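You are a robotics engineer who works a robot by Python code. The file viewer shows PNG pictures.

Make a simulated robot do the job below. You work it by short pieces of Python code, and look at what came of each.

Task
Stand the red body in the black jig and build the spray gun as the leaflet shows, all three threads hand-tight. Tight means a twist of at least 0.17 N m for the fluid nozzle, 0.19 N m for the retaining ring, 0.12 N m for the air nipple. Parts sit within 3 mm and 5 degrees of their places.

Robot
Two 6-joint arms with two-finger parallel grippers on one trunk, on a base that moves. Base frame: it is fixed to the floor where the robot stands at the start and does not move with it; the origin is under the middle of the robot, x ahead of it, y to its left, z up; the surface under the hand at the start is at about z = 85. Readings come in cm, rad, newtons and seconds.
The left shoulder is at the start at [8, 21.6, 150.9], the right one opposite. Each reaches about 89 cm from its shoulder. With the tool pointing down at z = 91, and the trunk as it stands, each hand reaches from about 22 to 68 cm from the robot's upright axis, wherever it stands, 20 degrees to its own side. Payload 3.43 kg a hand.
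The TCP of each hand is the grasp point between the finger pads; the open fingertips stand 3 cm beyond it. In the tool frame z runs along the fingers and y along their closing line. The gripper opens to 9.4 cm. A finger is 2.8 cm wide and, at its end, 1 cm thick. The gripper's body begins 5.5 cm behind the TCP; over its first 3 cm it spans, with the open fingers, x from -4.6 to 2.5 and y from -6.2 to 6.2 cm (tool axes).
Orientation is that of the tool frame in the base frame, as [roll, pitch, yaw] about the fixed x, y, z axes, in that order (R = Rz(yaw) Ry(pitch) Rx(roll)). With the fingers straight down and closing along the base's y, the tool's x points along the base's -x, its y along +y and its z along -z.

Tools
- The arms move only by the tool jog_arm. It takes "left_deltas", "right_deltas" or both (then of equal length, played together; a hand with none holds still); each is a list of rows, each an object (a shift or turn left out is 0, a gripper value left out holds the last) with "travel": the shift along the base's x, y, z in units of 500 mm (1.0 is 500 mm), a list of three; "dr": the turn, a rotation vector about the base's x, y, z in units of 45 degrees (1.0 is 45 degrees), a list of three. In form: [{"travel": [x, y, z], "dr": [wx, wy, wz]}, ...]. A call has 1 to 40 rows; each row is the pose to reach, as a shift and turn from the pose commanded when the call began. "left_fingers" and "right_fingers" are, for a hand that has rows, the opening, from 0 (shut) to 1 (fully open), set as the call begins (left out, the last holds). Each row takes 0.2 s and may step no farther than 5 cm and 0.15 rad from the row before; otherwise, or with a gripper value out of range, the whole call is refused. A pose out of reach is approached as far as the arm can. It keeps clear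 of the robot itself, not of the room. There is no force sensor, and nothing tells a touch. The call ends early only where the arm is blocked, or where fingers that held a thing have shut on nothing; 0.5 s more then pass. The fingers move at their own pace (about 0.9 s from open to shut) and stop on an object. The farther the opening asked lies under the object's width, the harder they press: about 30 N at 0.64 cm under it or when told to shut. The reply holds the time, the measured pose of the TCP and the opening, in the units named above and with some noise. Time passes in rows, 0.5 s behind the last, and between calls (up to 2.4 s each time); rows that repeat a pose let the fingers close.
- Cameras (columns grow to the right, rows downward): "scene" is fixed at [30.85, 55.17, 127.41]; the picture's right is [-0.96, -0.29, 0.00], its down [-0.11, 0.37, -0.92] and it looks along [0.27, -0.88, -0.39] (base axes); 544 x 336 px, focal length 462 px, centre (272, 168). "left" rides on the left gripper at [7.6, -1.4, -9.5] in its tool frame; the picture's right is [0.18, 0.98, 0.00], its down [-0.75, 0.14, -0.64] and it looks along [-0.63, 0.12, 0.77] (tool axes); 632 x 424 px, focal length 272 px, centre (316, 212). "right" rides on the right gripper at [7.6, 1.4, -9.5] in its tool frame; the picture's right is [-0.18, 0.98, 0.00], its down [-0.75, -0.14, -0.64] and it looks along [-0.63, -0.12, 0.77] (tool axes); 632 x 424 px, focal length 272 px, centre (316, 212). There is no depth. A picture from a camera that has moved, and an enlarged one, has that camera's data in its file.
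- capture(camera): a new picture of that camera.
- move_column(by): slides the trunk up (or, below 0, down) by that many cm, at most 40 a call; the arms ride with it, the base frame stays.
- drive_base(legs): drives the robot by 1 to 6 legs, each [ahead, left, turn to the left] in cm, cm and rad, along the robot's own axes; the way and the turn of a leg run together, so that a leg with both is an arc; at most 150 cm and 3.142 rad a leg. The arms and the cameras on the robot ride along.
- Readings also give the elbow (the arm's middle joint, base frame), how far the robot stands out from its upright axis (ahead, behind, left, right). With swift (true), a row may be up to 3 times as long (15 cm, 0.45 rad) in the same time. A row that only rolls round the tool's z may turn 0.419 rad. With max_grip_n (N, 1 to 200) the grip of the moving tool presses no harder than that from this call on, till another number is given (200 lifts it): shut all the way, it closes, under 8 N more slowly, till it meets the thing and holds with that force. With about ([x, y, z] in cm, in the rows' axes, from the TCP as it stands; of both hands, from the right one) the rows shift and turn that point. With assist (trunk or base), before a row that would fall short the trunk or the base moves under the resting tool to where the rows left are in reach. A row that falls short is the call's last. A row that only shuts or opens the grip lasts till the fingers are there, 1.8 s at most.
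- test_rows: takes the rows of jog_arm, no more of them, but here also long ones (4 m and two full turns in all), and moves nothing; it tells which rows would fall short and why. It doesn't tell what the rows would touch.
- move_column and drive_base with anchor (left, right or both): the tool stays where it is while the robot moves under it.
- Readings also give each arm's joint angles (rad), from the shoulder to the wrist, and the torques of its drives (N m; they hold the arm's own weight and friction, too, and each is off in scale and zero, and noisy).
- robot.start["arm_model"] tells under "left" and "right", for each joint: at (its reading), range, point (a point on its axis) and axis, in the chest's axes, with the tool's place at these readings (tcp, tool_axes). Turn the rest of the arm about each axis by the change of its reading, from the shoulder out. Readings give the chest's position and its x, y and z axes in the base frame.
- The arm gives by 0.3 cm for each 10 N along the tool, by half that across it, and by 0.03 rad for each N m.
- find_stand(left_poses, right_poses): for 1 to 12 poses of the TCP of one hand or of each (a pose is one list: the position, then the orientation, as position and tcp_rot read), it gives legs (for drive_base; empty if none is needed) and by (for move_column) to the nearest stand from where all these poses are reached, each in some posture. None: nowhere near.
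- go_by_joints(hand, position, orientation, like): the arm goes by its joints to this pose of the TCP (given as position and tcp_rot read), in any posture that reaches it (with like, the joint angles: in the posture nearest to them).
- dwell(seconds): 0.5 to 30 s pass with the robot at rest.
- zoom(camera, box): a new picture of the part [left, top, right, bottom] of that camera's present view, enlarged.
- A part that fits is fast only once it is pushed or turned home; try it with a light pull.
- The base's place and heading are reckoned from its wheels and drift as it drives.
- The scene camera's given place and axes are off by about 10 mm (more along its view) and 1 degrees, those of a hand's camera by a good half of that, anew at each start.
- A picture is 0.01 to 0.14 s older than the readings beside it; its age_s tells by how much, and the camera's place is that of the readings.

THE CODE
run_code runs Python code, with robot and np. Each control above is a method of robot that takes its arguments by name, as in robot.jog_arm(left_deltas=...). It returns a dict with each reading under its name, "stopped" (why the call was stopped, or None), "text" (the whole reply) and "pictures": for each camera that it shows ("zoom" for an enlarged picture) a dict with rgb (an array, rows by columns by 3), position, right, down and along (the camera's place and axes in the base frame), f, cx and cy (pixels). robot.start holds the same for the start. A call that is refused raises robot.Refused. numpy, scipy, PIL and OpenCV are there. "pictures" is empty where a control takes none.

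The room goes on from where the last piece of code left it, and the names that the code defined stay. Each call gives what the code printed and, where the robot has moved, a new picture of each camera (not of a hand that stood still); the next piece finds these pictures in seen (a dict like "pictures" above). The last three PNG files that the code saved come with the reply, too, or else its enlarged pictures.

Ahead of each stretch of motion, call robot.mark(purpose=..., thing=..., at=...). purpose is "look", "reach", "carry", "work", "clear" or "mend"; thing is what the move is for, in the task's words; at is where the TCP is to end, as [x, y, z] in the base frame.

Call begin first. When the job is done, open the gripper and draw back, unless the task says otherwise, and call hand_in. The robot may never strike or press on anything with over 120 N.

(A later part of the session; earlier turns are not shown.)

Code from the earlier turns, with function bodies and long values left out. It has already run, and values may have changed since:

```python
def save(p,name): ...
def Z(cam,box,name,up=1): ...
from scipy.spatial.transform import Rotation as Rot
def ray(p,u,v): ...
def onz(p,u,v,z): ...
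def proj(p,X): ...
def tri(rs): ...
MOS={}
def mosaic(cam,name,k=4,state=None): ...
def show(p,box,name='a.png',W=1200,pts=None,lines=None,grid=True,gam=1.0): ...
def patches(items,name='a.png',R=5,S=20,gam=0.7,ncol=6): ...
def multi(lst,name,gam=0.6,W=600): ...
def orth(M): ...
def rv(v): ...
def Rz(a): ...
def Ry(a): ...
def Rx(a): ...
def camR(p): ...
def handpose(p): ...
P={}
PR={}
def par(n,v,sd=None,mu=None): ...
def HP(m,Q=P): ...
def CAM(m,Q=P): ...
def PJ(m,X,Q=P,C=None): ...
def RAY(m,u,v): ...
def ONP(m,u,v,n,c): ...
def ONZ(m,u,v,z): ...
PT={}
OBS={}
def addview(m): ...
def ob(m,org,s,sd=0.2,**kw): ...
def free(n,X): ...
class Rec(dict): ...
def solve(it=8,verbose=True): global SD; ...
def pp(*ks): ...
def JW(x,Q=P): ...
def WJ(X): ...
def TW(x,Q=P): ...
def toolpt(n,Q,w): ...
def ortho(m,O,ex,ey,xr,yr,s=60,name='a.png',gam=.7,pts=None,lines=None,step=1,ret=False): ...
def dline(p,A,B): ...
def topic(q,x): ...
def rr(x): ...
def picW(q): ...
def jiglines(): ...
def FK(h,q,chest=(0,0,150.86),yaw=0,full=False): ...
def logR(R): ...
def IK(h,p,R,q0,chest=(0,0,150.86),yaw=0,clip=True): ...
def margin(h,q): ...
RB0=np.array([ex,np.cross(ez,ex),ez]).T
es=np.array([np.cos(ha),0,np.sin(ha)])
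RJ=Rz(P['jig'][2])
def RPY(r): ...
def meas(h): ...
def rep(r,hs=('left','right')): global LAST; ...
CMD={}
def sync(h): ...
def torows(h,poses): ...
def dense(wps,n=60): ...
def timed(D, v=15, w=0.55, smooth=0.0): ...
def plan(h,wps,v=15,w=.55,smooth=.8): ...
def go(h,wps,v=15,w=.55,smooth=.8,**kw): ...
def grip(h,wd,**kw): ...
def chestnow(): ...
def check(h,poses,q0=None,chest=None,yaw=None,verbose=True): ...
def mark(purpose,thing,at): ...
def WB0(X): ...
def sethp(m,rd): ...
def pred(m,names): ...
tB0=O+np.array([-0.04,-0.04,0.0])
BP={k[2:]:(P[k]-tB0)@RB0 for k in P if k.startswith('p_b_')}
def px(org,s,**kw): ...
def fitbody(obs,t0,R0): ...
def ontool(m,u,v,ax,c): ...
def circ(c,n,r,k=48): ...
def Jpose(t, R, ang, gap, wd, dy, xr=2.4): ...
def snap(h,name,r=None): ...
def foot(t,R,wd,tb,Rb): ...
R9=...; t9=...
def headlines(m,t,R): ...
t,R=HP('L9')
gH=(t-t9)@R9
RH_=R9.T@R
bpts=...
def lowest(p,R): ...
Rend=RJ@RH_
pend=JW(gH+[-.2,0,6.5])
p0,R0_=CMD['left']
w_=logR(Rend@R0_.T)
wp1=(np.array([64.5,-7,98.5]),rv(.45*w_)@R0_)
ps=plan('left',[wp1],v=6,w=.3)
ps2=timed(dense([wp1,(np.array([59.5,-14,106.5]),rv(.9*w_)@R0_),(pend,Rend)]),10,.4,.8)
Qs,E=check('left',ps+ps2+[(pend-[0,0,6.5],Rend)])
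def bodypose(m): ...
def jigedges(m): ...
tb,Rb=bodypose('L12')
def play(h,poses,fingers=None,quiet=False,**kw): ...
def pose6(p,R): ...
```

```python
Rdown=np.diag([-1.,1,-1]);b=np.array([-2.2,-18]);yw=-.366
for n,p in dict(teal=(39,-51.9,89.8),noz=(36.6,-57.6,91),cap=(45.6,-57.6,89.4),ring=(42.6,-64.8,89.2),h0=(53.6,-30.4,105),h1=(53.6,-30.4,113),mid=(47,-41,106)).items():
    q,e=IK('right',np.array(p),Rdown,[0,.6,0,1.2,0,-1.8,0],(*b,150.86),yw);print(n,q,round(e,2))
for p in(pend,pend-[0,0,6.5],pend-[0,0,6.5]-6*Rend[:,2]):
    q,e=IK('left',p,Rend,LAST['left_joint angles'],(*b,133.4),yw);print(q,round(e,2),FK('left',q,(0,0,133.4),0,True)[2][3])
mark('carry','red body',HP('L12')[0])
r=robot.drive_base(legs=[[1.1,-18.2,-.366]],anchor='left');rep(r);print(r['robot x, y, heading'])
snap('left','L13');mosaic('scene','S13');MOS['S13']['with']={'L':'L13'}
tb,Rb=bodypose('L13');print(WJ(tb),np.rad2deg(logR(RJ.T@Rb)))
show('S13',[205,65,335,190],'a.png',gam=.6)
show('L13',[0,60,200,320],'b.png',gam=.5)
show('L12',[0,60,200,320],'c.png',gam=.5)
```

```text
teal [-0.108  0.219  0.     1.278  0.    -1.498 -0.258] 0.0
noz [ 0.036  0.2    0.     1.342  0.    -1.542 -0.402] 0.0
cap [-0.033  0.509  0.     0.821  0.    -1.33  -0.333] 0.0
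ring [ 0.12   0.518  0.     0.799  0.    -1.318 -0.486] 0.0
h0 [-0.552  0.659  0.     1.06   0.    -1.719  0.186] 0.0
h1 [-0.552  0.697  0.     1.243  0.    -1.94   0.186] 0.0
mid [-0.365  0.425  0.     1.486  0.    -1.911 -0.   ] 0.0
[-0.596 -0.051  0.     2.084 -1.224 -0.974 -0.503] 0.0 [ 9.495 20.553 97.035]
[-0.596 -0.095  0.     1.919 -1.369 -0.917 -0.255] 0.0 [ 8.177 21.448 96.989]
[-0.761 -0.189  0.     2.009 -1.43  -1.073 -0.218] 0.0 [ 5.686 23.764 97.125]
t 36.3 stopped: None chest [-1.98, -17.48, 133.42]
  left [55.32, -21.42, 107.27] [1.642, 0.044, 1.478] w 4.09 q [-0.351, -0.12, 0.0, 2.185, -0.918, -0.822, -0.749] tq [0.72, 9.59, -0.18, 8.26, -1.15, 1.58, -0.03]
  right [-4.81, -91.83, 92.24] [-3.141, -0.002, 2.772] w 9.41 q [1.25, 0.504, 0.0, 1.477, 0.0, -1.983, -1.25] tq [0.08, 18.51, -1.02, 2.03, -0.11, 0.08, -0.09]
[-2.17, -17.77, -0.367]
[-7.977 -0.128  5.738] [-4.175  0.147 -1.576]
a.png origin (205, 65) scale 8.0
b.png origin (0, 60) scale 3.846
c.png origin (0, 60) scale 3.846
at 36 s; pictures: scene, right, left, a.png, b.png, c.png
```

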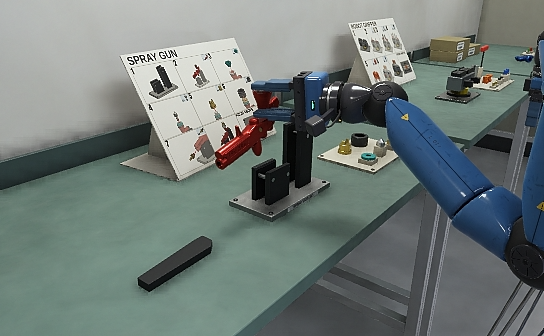

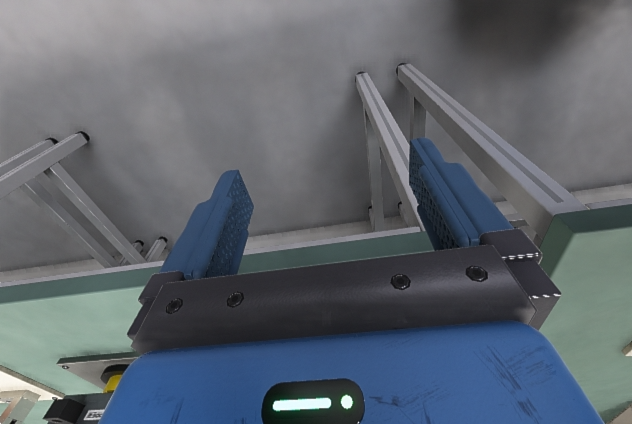

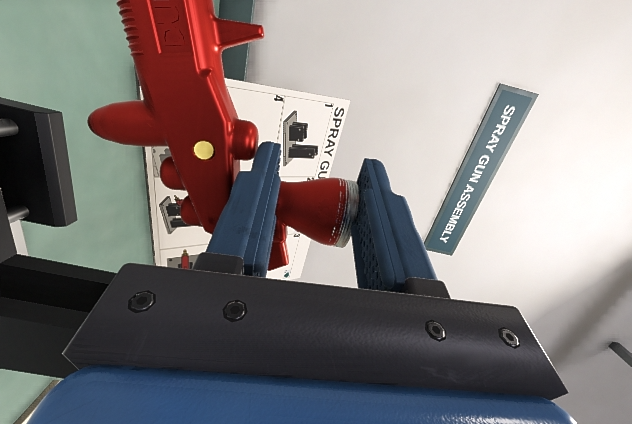

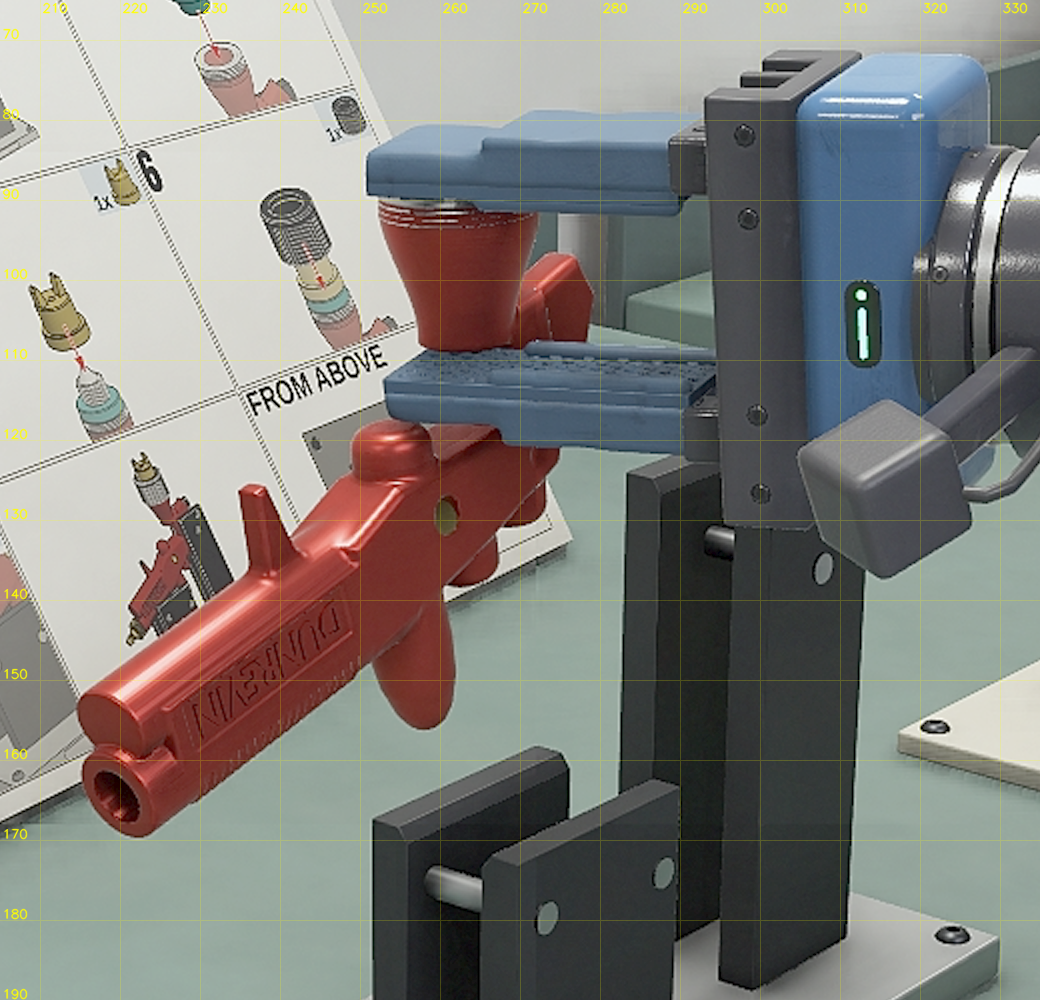

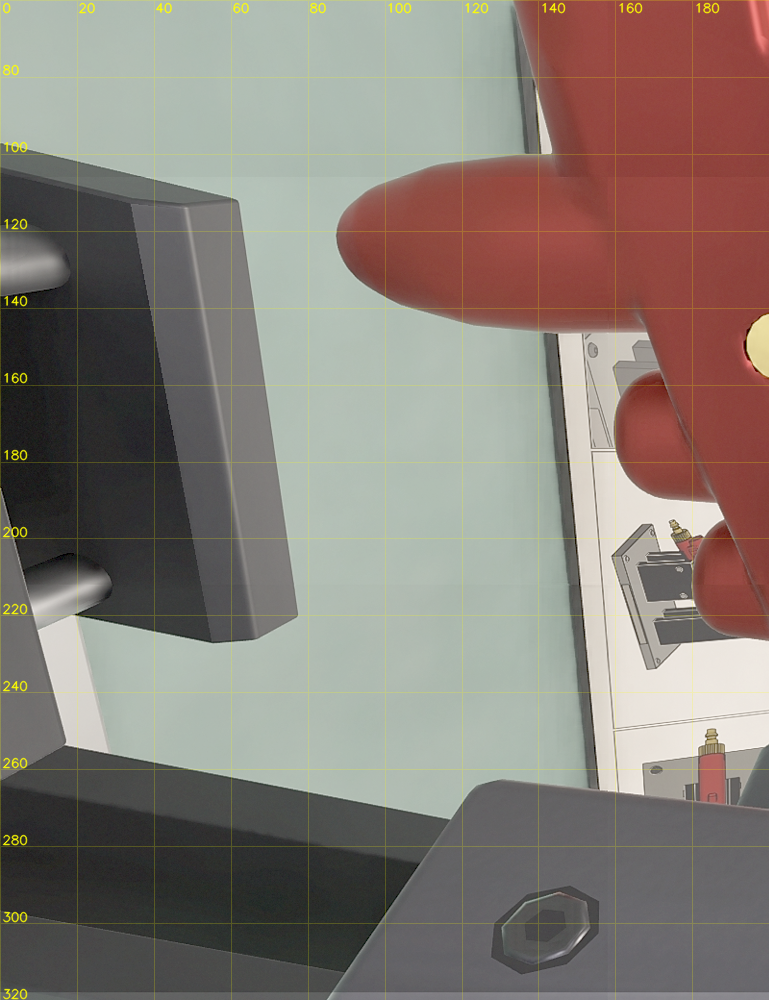

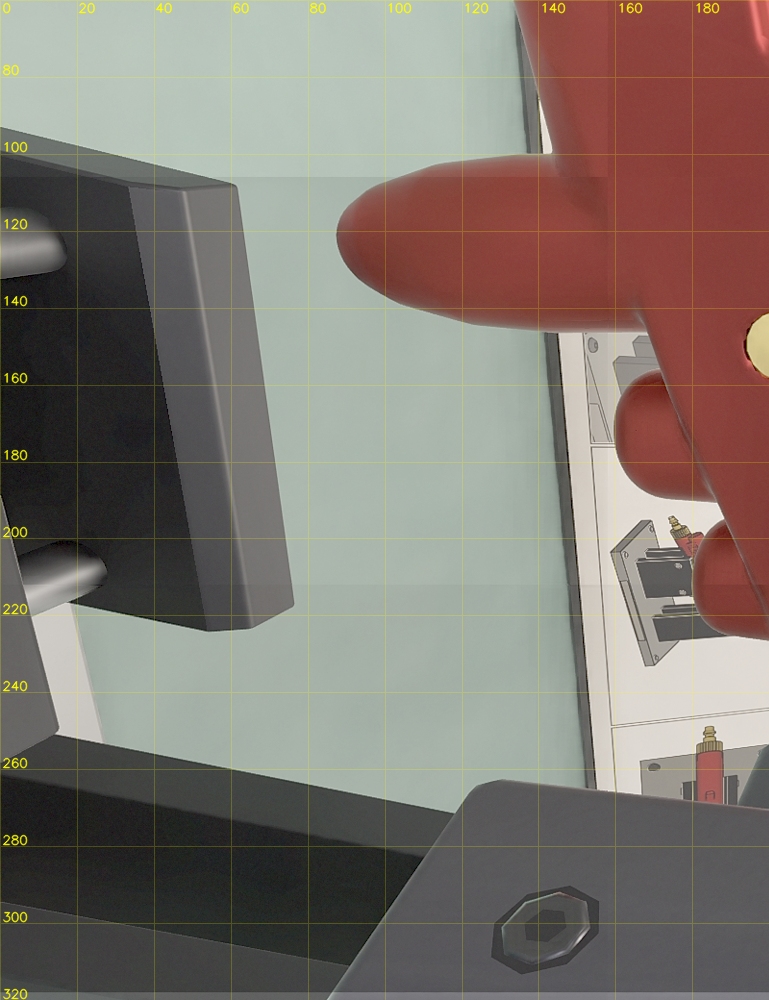

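```python
EP=1;EC={0:np.zeros(3),1:np.array([-2.2,-18,0])};par('base1',[0,0,0],[.5,.5,.01])
def toTrue(t,R,ep=None,Q=P):
    ep=EP if ep is None else ep
    if ep==0: return t,R
    e=Q['base%d'%ep];B=Rz(e[2]);return B@(t-EC[ep])+EC[ep]+[e[0],e[1],0],B@R
def toRep(t,R):
    e=P['base%d'%EP];B=Rz(-e[2]);return B@(np.array(t)-EC[EP]-[e[0],e[1],0])+EC[EP],B@R
def HP(m,Q=P):
    p=MOS[m];t,R=toTrue(*p['hp'],p.get('ep',0),Q);e=Q['h_'+m];return t+e[:3],rv(e[3:])@R
def snap(h,name,r=None):
    r=r or LAST;mosaic(h,name);sethp(name,r);MOS[name]['w']=r[h+'_grip_width'];MOS[name]['ep']=EP;MOS[name]['cmd']=CMD[h]
def snapS(name,**w): mosaic('scene',name);MOS[name]['with']=w
MOS['L13']['ep']=1
# body model in the adjustment
par('zb',87.49,.2);par('yb',[-1.12,-1.1],.05)
for n,v in BP.items():
    P.pop('p_'+n,None);par('bp_'+n,v[[0,2]])
par('inh',np.zeros(6),[1,1,1,.1,.1,.1]);gH0,RH0=gH.copy(),RH_.copy()
BST={m:'lie' for m in('S0','L0','L1','L2')}
def INH(Q=P): e=Q['inh'];return gH0+e[:3],rv(e[3:])@RH0
def BPOSE(m,Q=P):
    st=BST.get(m,'seat')
    if st=='lie': return np.array([tB0[0],tB0[1],Q['zb'][0]]),RB0
    if st=='hand':
        t,R=HP(m if m[0]=='L' else MOS[m]['with']['L'],Q);g,Rh=INH(Q);Rb=R@Rh.T;return t-Rb@g,Rb
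    e=Q[st];Rj=Rz(Q['jig'][2]);c=np.array([0,0,9.]);Rb=Rj@rv(e[3:]);return JW(c+e[:3],Q)-Rb@c,Rb
def bpt(n,Q=P):
    v=Q['bp_'+n];y=Q['yb'][0] if n in('b_hole','b_dimple') else (Q['yb'][1] if n[2] in 'DN' else 0);return np.array([v[0],y,v[1]])
def addb(n):
    def f(Q,m): t,R=BPOSE(m,Q);return t+R@bpt(n,Q)
    PT[n]=f
for n in BP: addb(n)
for m in('L9','S9','L12','S12','L13','S13','L14','S14','L15','S15'): BST[m]='hand'
ob('S9',(120,175),9.524,sd=.3,b_hole=(631,454),b_dimple=(783,336),b_boss1=(868,424),b_boss2=(802,503),b_D1=(473,622),b_D2=(443,609),b_N1=(204,793),b_N2=(238,815),b_inlet=(180,954))
ob('L12',(0,0),3.333,sd=.6,b_hole=(679,502),b_dimple=(708,731),b_D1=(532,153),b_D2=(617,151),b_tip=(877,104))
ob('S13',(205,65),8,sd=.25,b_hole=(445,516),b_inlet=(117,797),b_tip=(252,488),b_D1=(339,627),b_D2=(332,599),b_N1=(192,706),b_N2=(198,739),Lg4=(744,134),Lg3=(749,218),Lg2=(757,415),Lg1=(761,493))
ob('S12',(230,50),7.143,Lg4=(488,227),Lg3=(491,301),Lg2=(500,476),Lg1=(504,546))
ob('L13',(0,60),3.846,sd=.3,lf0to=(239,199),lf0ti=(186,208),lf0ch=(130,202),lf1to=(298,617),lf1ti=(255,639),lf1ch=(212,643),ln1ti=(67,744))
ob('L12',(0,60),3.846,sd=.3,lf0to=(237,183),lf0ti=(183,191),lf0ch=(128,186),lf1to=(295,606),lf1ti=(251,628),lf1ch=(207,632),ln1ti=(60,734))
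solve();pp('base1','inh','yb','h_L12','h_L13','c_left','c_scene','jig','jl')
gH,RH_=INH()
def bodytarget(d): return toRep(JW(gH+np.array(d)),Rz(P['jig'][2])@RH_)
CMD['left']=MOS['L13']['hp']
mark('carry','red body',bodytarget([0,0,0])[0])
r=go('left',[bodytarget([-.2,0,6.0])],v=7,w=.3)
snap('left','L14');snapS('S14',L='L14')
tb,Rb=BPOSE('L14');print(WJ(tb+Rb@[0,0,9])-[0,0,9],np.rad2deg(logR(Rz(P['jig'][2]).T@Rb)))
def bpts_(m): return [PJ(m,PT[n](P,m)) for n in BP]
show('S14',[235,55,365,190],'a.png',gam=.6,pts=bpts_('S14')+[PJ('S14',PT['Lg%d'%i](P,'S14')) for i in(1,2,3,4)])
show('L14',[0,0,330,300],'b.png',gam=.5,lines=jigedges('L14'))
```

```text
rms 0.800932099136392 n 207
  big ('S0', 'jptmp') [-0.069 -0.519]
  big ('R0', 'jptpm') [0.004 0.511]
  big ('L1', 'ln0ti') [-0.043 -0.955]
  big ('L12', 'b_D1') [ 3.409 -0.096]
  big ('L12', 'lf0to') [-0.061  0.819]
base1 [-0.076 -0.101  0.   ] +- [0.068 0.133 0.002]
inh [-0.001 -0.005  0.015 -0.006  0.006 -0.009] +- [0.037 0.085 0.04  0.014 0.003 0.005]
yb [-1.088 -1.061] +- [0.024 0.02 ]
h_L12 [-0.057 -0.046 -0.048 -0.001  0.     0.   ] +- [0.038 0.036 0.033 0.001 0.001 0.001]
h_L13 [-0.001 -0.001  0.053 -0.     0.     0.   ] +- [0.055 0.055 0.033 0.001 0.001 0.001]
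c_left [ 0.023 -0.243  0.019 -0.012 -0.01   0.   ] +- [0.008 0.023 0.039 0.001 0.001 0.001]
c_scene [-0.84   0.473 -1.283  0.008  0.002 -0.015] +- [0.067 0.07  0.206 0.001 0.001 0.001]
jig [ 54.382 -28.277  -1.935] +- [0.031 0.039 0.001]
jl [-7.177 -0.635  1.16   2.274  6.978] +- [0.018 0.021 0.006 0.006 0.014]
t 38.4 stopped: None chest [-2.06, -17.58, 133.39]
  left [51.75, -28.13, 107.31] [1.579, 0.055, 1.488] w 4.09 q [-0.595, -0.054, 0.0, 2.079, -1.215, -0.967, -0.513] tq [1.0, 11.16, -0.2, 8.28, -1.45, 1.18, -0.06]
  TEXT ["left joints allow a turn about the tool's z of: [2.443, -3.491]"]
[-0.264  0.03   5.908] [-0.213  0.145 -0.218]
a.png origin (235, 55) scale 7.407
b.png origin (0, 0) scale 3.333
at 38 s; pictures: scene, left, a.png, b.png
```

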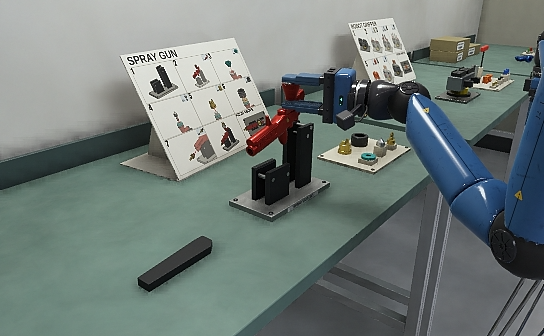

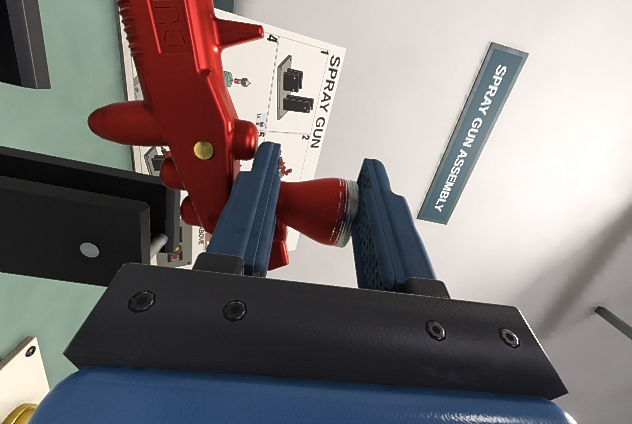

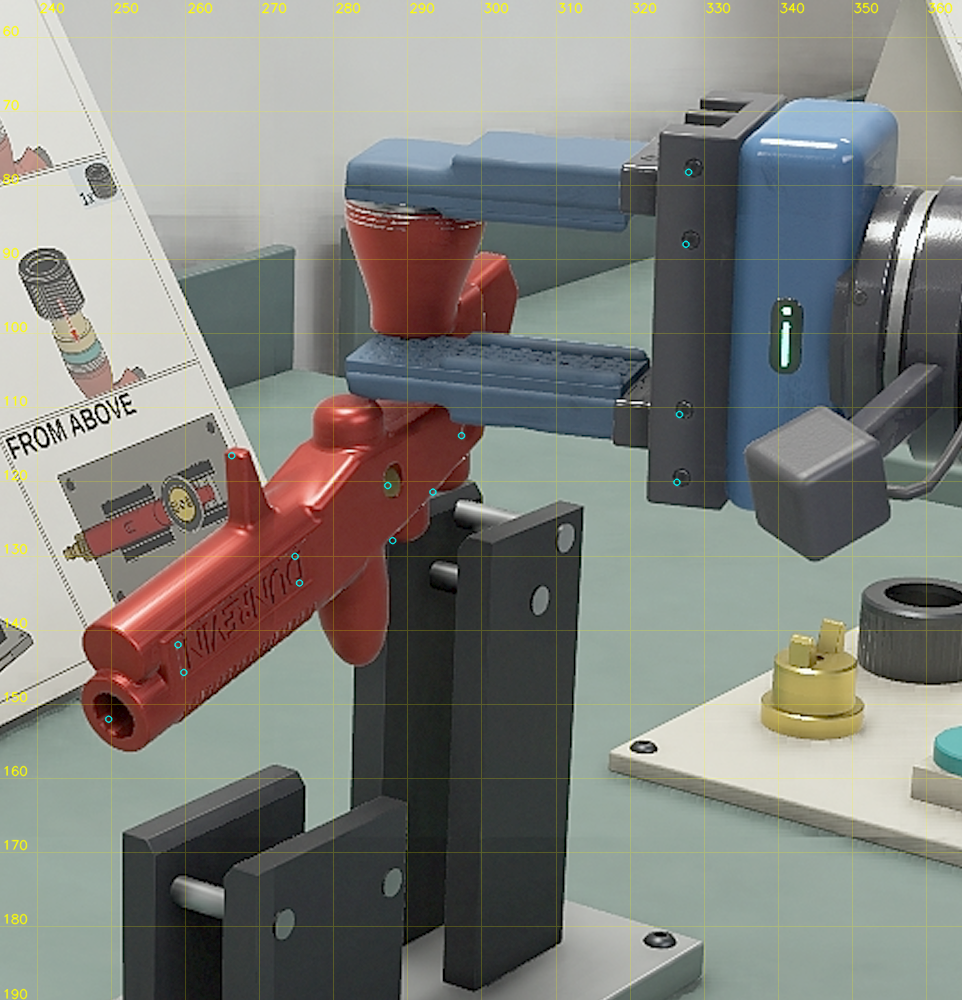

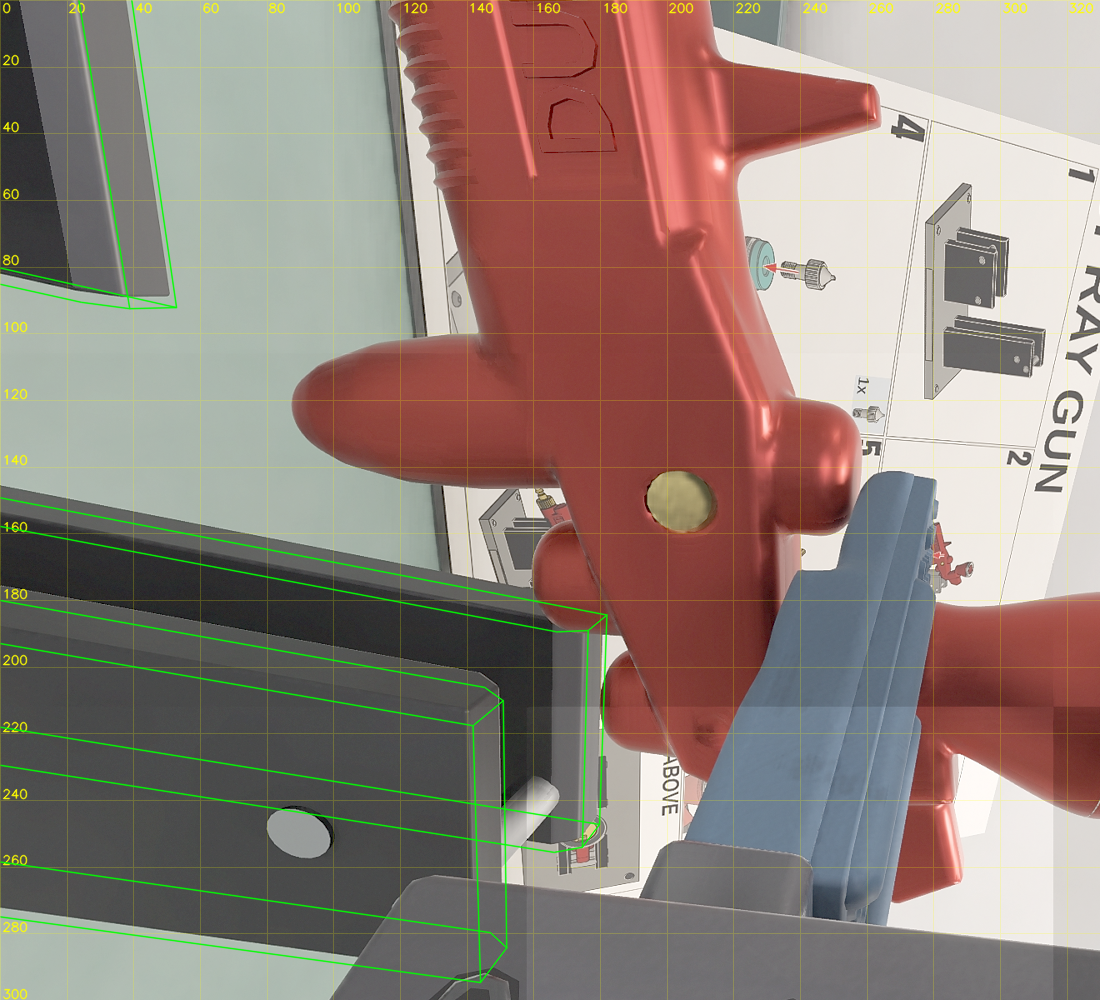

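```python
for k in PR:
    if k.startswith('h_'): PR[k][1][:3]=.1
def sethp(m,rd):
    h=MOS[m]['cam'];t,R=handpose(MOS[m]);MOS[m]['hp']=((t+np.array(rd[h+'_position']))/2,orth(R+RPY(rd[h+'_tcp_rot'])));MOS[m]['rd']={k:v for k,v in rd.items() if k!='pictures'}
    par('h_'+m,np.zeros(6),[.1]*3+[.001]*3)
ob('S14',(235,55),7.407,sd=.25,b_hole=(391,481),b_inlet=(114,716),b_tip=(236,450),Lg4=(694,168),Lg3=(691,240),Lg2=(684,410),Lg1=(682,477))
ob('L14',(0,0),3.333,sd=.35,lf1to=(170,294),lf1ti=(124,295),tn0ch=(480,672),tn0ti=(499,687),pin3n=(300,832))
OBS[('L12','b_D1')]=(np.array([538/3.333,152/3.333]),.6)
solve();pp('base1','inh','yb','h_L12','h_L13','h_L14','jt','pin3')
def bodyerr(m):
    tb,Rb=BPOSE(m);return WJ(tb+Rb@[0,0,9])-[0,0,9],np.rad2deg(logR(Rz(P['jig'][2]).T@Rb))
print(bodyerr('L14'))
for m in('L2','L12','L13','L14'): print(m,HP(m)[0],MOS[m]['hp'][0],MOS[m].get('cmd',[None])[0])
for n in BP: print(n,bpt(n))
def blines(m):
    t,R=BPOSE(m);L=[circ([2.2,0,z],[0,0,1],r) for z,r in((16.72,1.87),(13.2,1.05))]+[circ(bpt('b_inlet'),es,r) for r in(.62,1.08)]+[np.array([[.1,0,4.3],[-.65,0,11.78]])]
    return [PJ(m,t+l@R.T) for l in L]
show('S14',[240,75,320,160],'a.png',gam=.6,pts=bpts_('S14'),lines=blines('S14'),grid=False)
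```

```text
rms 0.7477138536655076 n 219
  big ('S0', 'jptmp') [-0.058 -0.526]
  big ('L1', 'ln0ti') [-0.048 -0.986]
  big ('L12', 'b_D1') [1.673 0.114]
  big ('L12', 'lf0to') [-0.059  0.774]
base1 [-0.148 -0.172  0.001] +- [0.09  0.14  0.002]
inh [ 0.005 -0.062  0.012 -0.005  0.006 -0.01 ] +- [0.054 0.077 0.054 0.011 0.003 0.005]
yb [-1.088 -1.06 ] +- [0.023 0.019]
h_L12 [-0.081 -0.047 -0.077 -0.    -0.     0.   ] +- [0.056 0.053 0.046 0.001 0.001 0.001]
h_L13 [ 0.039  0.072  0.032 -0.     0.     0.   ] +- [0.071 0.072 0.045 0.001 0.001 0.001]
h_L14 [-0.045 -0.079  0.056 -0.     0.    -0.   ] +- [0.071 0.072 0.048 0.001 0.001 0.001]
jt [ 3.033  7.534  1.166  2.274 13.453] +- [0.025 0.027 0.014 0.014 0.027]
pin3 [ 5.402 11.206] +- [0.035 0.029]
(array([-0.085,  0.025,  5.985]), array([-0.287,  0.121, -0.165]))
L2 [65.286  8.889 94.562] [65.354  8.85  94.59 ] None
L12 [ 55.214 -21.648 107.243] [ 55.296 -21.601 107.321] None
L13 [ 55.22  -21.469 107.267] [ 55.327 -21.4   107.235] None
L14 [ 51.597 -28.419 107.379] [ 51.785 -28.196 107.323] [ 51.72  -28.233 107.41 ]
b_hole [ 0.032 -1.088  9.631]
b_dimple [ 3.38  -1.088 10.296]
b_boss1 [3.663 0.    8.441]
b_boss2 [1.831 0.    7.477]
b_D1 [-3.712 -1.06   7.841]
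b_D2 [-3.912 -1.06   8.607]
b_N1 [-8.632 -1.06   7.434]
b_N2 [-8.402 -1.06   6.646]
b_inlet [-10.054   0.      5.612]
b_tip [-5.233  0.    11.373]
a.png origin (240, 75) scale 11.765
at 38 s; pictures: a.png
```

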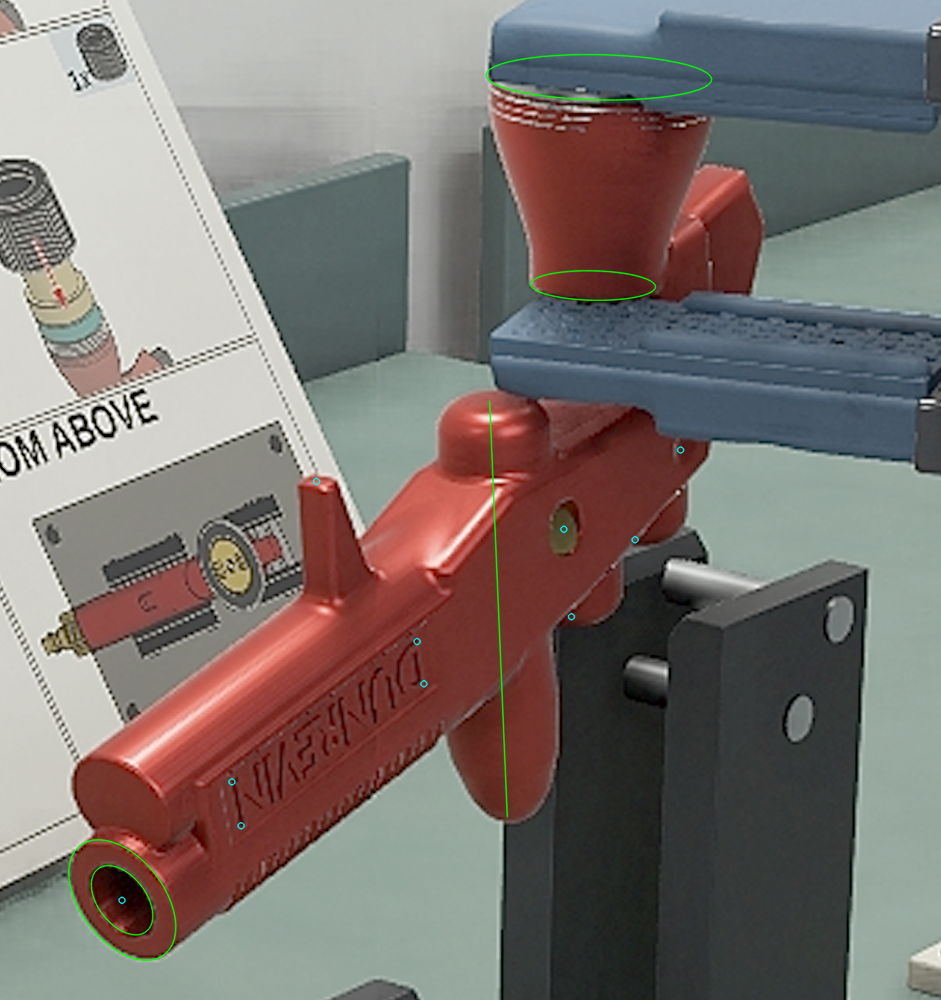

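```python
def viaview(m,p,R):
    # commanded pose that puts the hand at true pose (p,R), using the error seen in view m
    t,Rt=HP(m);c,Rc=MOS[m]['cmd'];B=Rz(-P['base%d'%EP][2]);return c+B@(np.array(p)-t),Rc@Rt.T@R
def bt(m,d):
    g,Rh=INH();return viaview(m,JW(g+np.array(d)),Rz(P['jig'][2])@Rh)
r=go('left',[bt('L14',[-.25,0,5.0]),bt('L14',[-.25,0,0.7])],v=3,smooth=.4)
snap('left','L15');snapS('S15',L='L15');print(bodyerr('L15'),CMD['left'][0])
show('S15',[235,85,365,220],'a.png',gam=.6,pts=bpts_('S15')+[PJ('S15',PT['Lg%d'%i](P,'S15')) for i in(1,2,3,4)])
show('L15',[0,0,330,300],'b.png',gam=.5,lines=jigedges('L15'),pts=bpts_('L15'))
```

```text
t 41.3 stopped: None chest [-2.05, -17.58, 133.39]
  left [51.84, -27.98, 102.25] [1.572, 0.061, 1.495] w 4.05 q [-0.593, -0.093, 0.0, 1.943, -1.347, -0.92, -0.293] tq [1.16, 10.07, -0.27, 8.36, -1.73, 0.78, 0.04]
  TEXT ["left joints allow a turn about the tool's z of: [2.618, -3.316]"]
(array([-0.369,  0.092,  0.891]), array([ 0.202, -0.039,  0.252])) [ 51.732 -28.055 102.114]
a.png origin (235, 85) scale 7.407
b.png origin (0, 0) scale 3.333
at 41 s; pictures: scene, left, a.png, b.png
```

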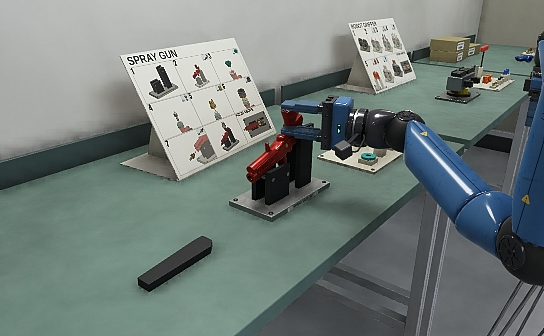

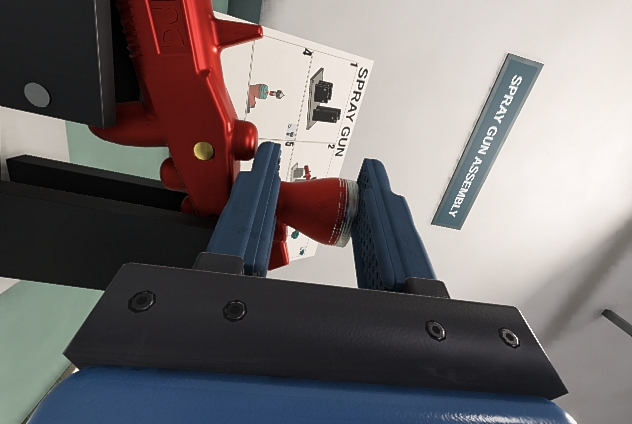

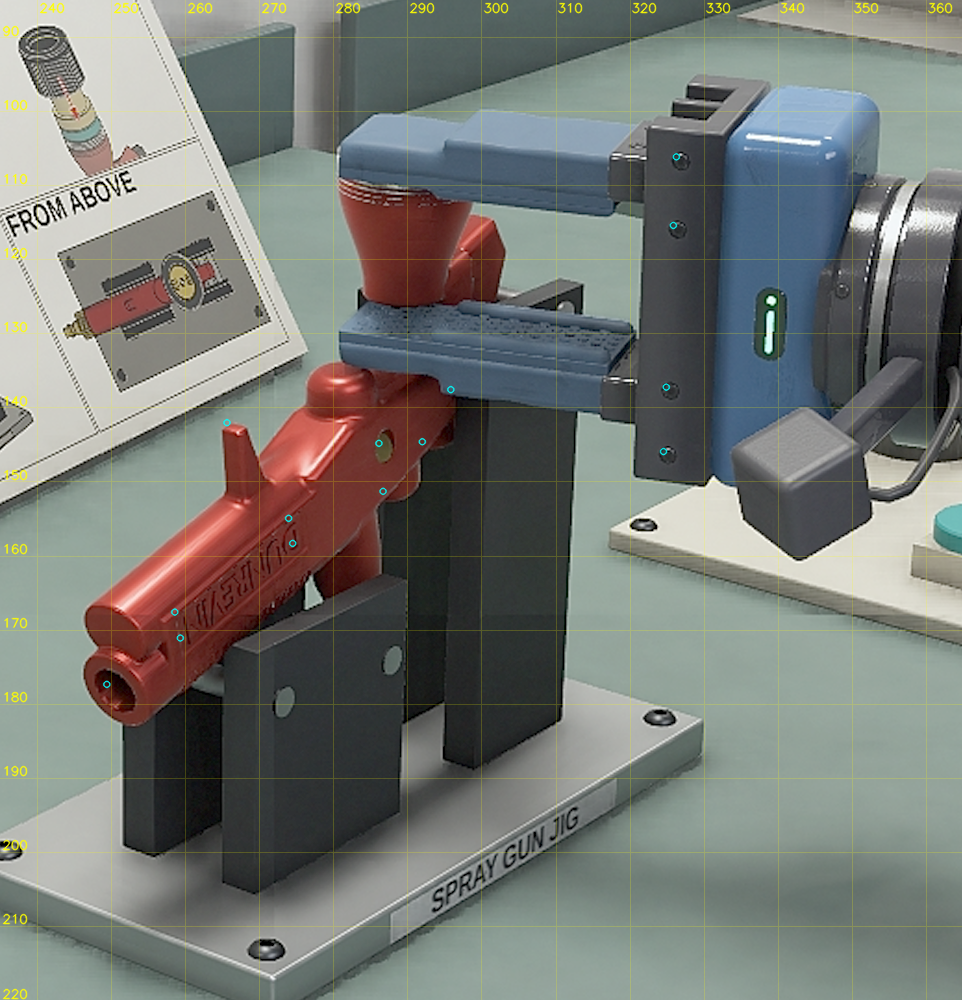

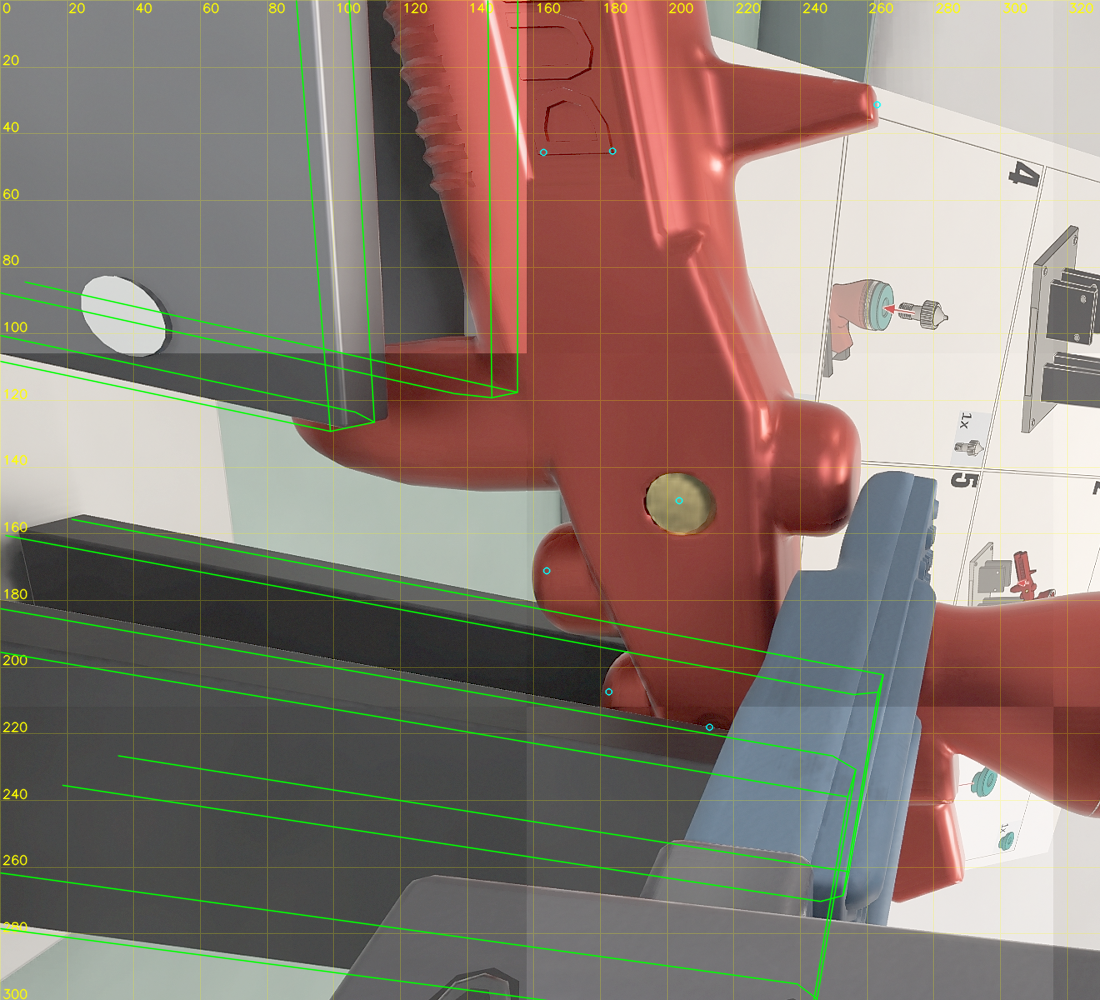

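```python
ob('S15',(235,85),7.407,sd=.25,Lg4=(681,161),Lg3=(678,230),Lg2=(671,391),Lg1=(669,455))
ob('L15',(0,0),3.333,sd=.35,pin2n=(123,316),ln1to=(344,427),ln1ti=(388,417),tf0bo=(84,514))
solve();pp('h_L15','pin1','pin2','pin3','pin4');print(bodyerr('L15'))
r=go('left',[bt('L15',[-.05,0,0.0])],v=1.5)
snap('left','L16');snapS('S16',L='L16');BST['L16']=BST['S16']='hand';print(bodyerr('L16'),CMD['left'][0])
show('S16',[235,85,365,220],'a.png',gam=.6,pts=[PJ('S16',JW(bpt(n))) for n in BP])
show('L16',[0,0,330,300],'b.png',gam=.5,lines=jigedges('L16'),pts=bpts_('L16'))
```

```text
rms 0.7390001428197684 n 227
  big ('S0', 'jptmp') [-0.058 -0.536]
  big ('L1', 'ln0ti') [-0.042 -0.989]
  big ('L12', 'b_D1') [1.642 0.115]
  big ('L12', 'lf0to') [-0.047  0.761]
h_L15 [-0.081 -0.018 -0.079 -0.     0.    -0.   ] +- [0.06  0.061 0.045 0.001 0.001 0.001]
pin1 [-6.073  5.156] +- [0.024 0.027]
pin2 [-1.327  4.815] +- [0.025 0.019]
pin3 [ 5.4   11.206] +- [0.035 0.029]
pin4 [ 6.586 12.736] +- [0.083 0.053]
(array([-0.299, -0.015,  0.798]), array([ 0.184, -0.057,  0.215]))
t 42.6 stopped: None chest [-2.13, -17.53, 133.37]
  left [51.74, -28.33, 101.53] [1.567, 0.054, 1.499] w 4.05 q [-0.6, -0.087, 0.0, 1.915, -1.375, -0.922, -0.264] tq [-0.07, 9.49, -0.2, 5.91, -0.63, 1.03, 0.29]
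  TEXT ["left joints allow a turn about the tool's z of: [2.618, -3.142]"]
(array([-0.12 ,  0.037,  0.164]), array([0.388, 0.351, 0.441])) [ 51.673 -28.295 101.323]
a.png origin (235, 85) scale 7.407
b.png origin (0, 0) scale 3.333
at 43 s; pictures: scene, left, a.png, b.png
```

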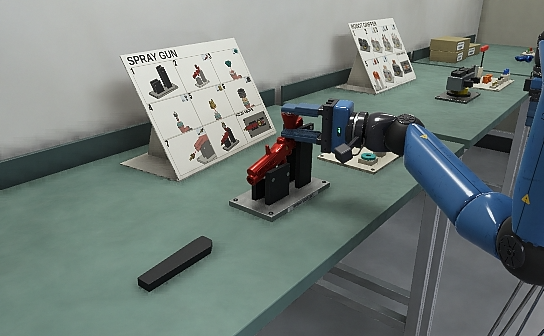

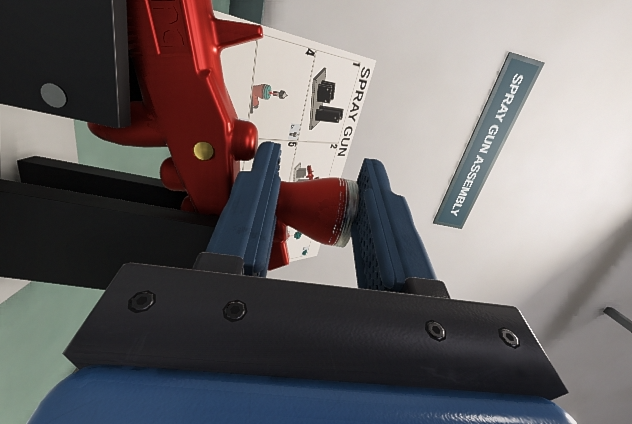

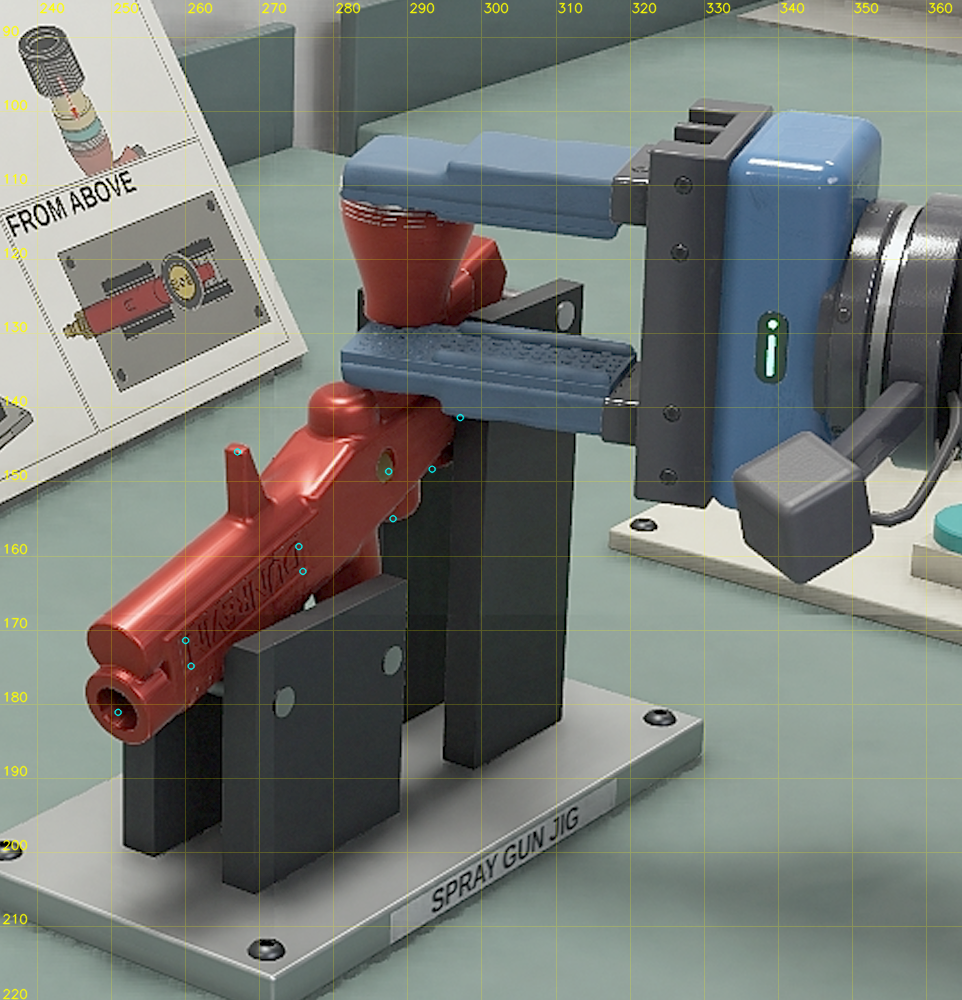

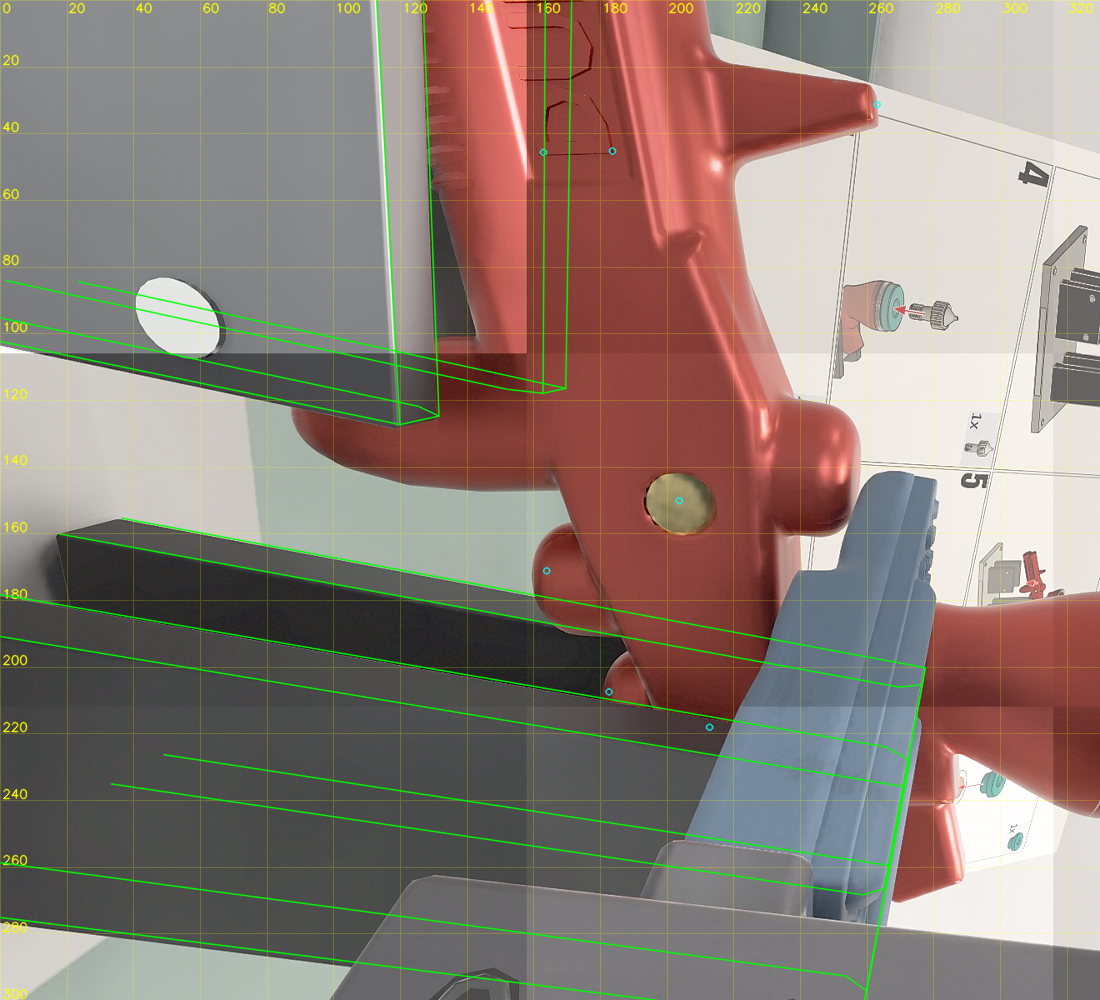

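```python
RJ=Rz(P['jig'][2]);c,Rc=CMD['left'];piv=c+RJ@(np.array([1.7,0,13.2])-INH()[0]);Q=rv(RJ[:,1]*np.deg2rad(6))
p1=piv+Q@(c-piv)+[0,0,.1];R1=Q@Rc
mark('clear','red body',p1-6*R1[:,2])
r=go('left',[(p1,R1)],w=.4,fingers=4.5)
snap('left','L17');snapS('S17',L='L17')
show('S17',[235,85,365,220],'a.png',gam=.6,pts=[PJ('S17',JW(bpt(n))) for n in BP])
show('L17',[60,0,420,300],'b.png',gam=.5)
```

```text
t 43.9 stopped: None chest [-2.26, -17.67, 133.42]
  left [51.56, -28.55, 101.4] [1.546, -0.041, 1.497] w 4.45 q [-0.604, -0.089, 0.0, 1.897, -1.414, -0.911, -0.323] tq [0.94, 9.22, -0.09, 6.49, -0.98, 0.35, 0.1]
  TEXT ["left joints allow a turn about the tool's z of: [2.618, -3.316]"]
a.png origin (235, 85) scale 7.407
b.png origin (60, 0) scale 3.333
at 44 s; pictures: scene, left, a.png, b.png
```

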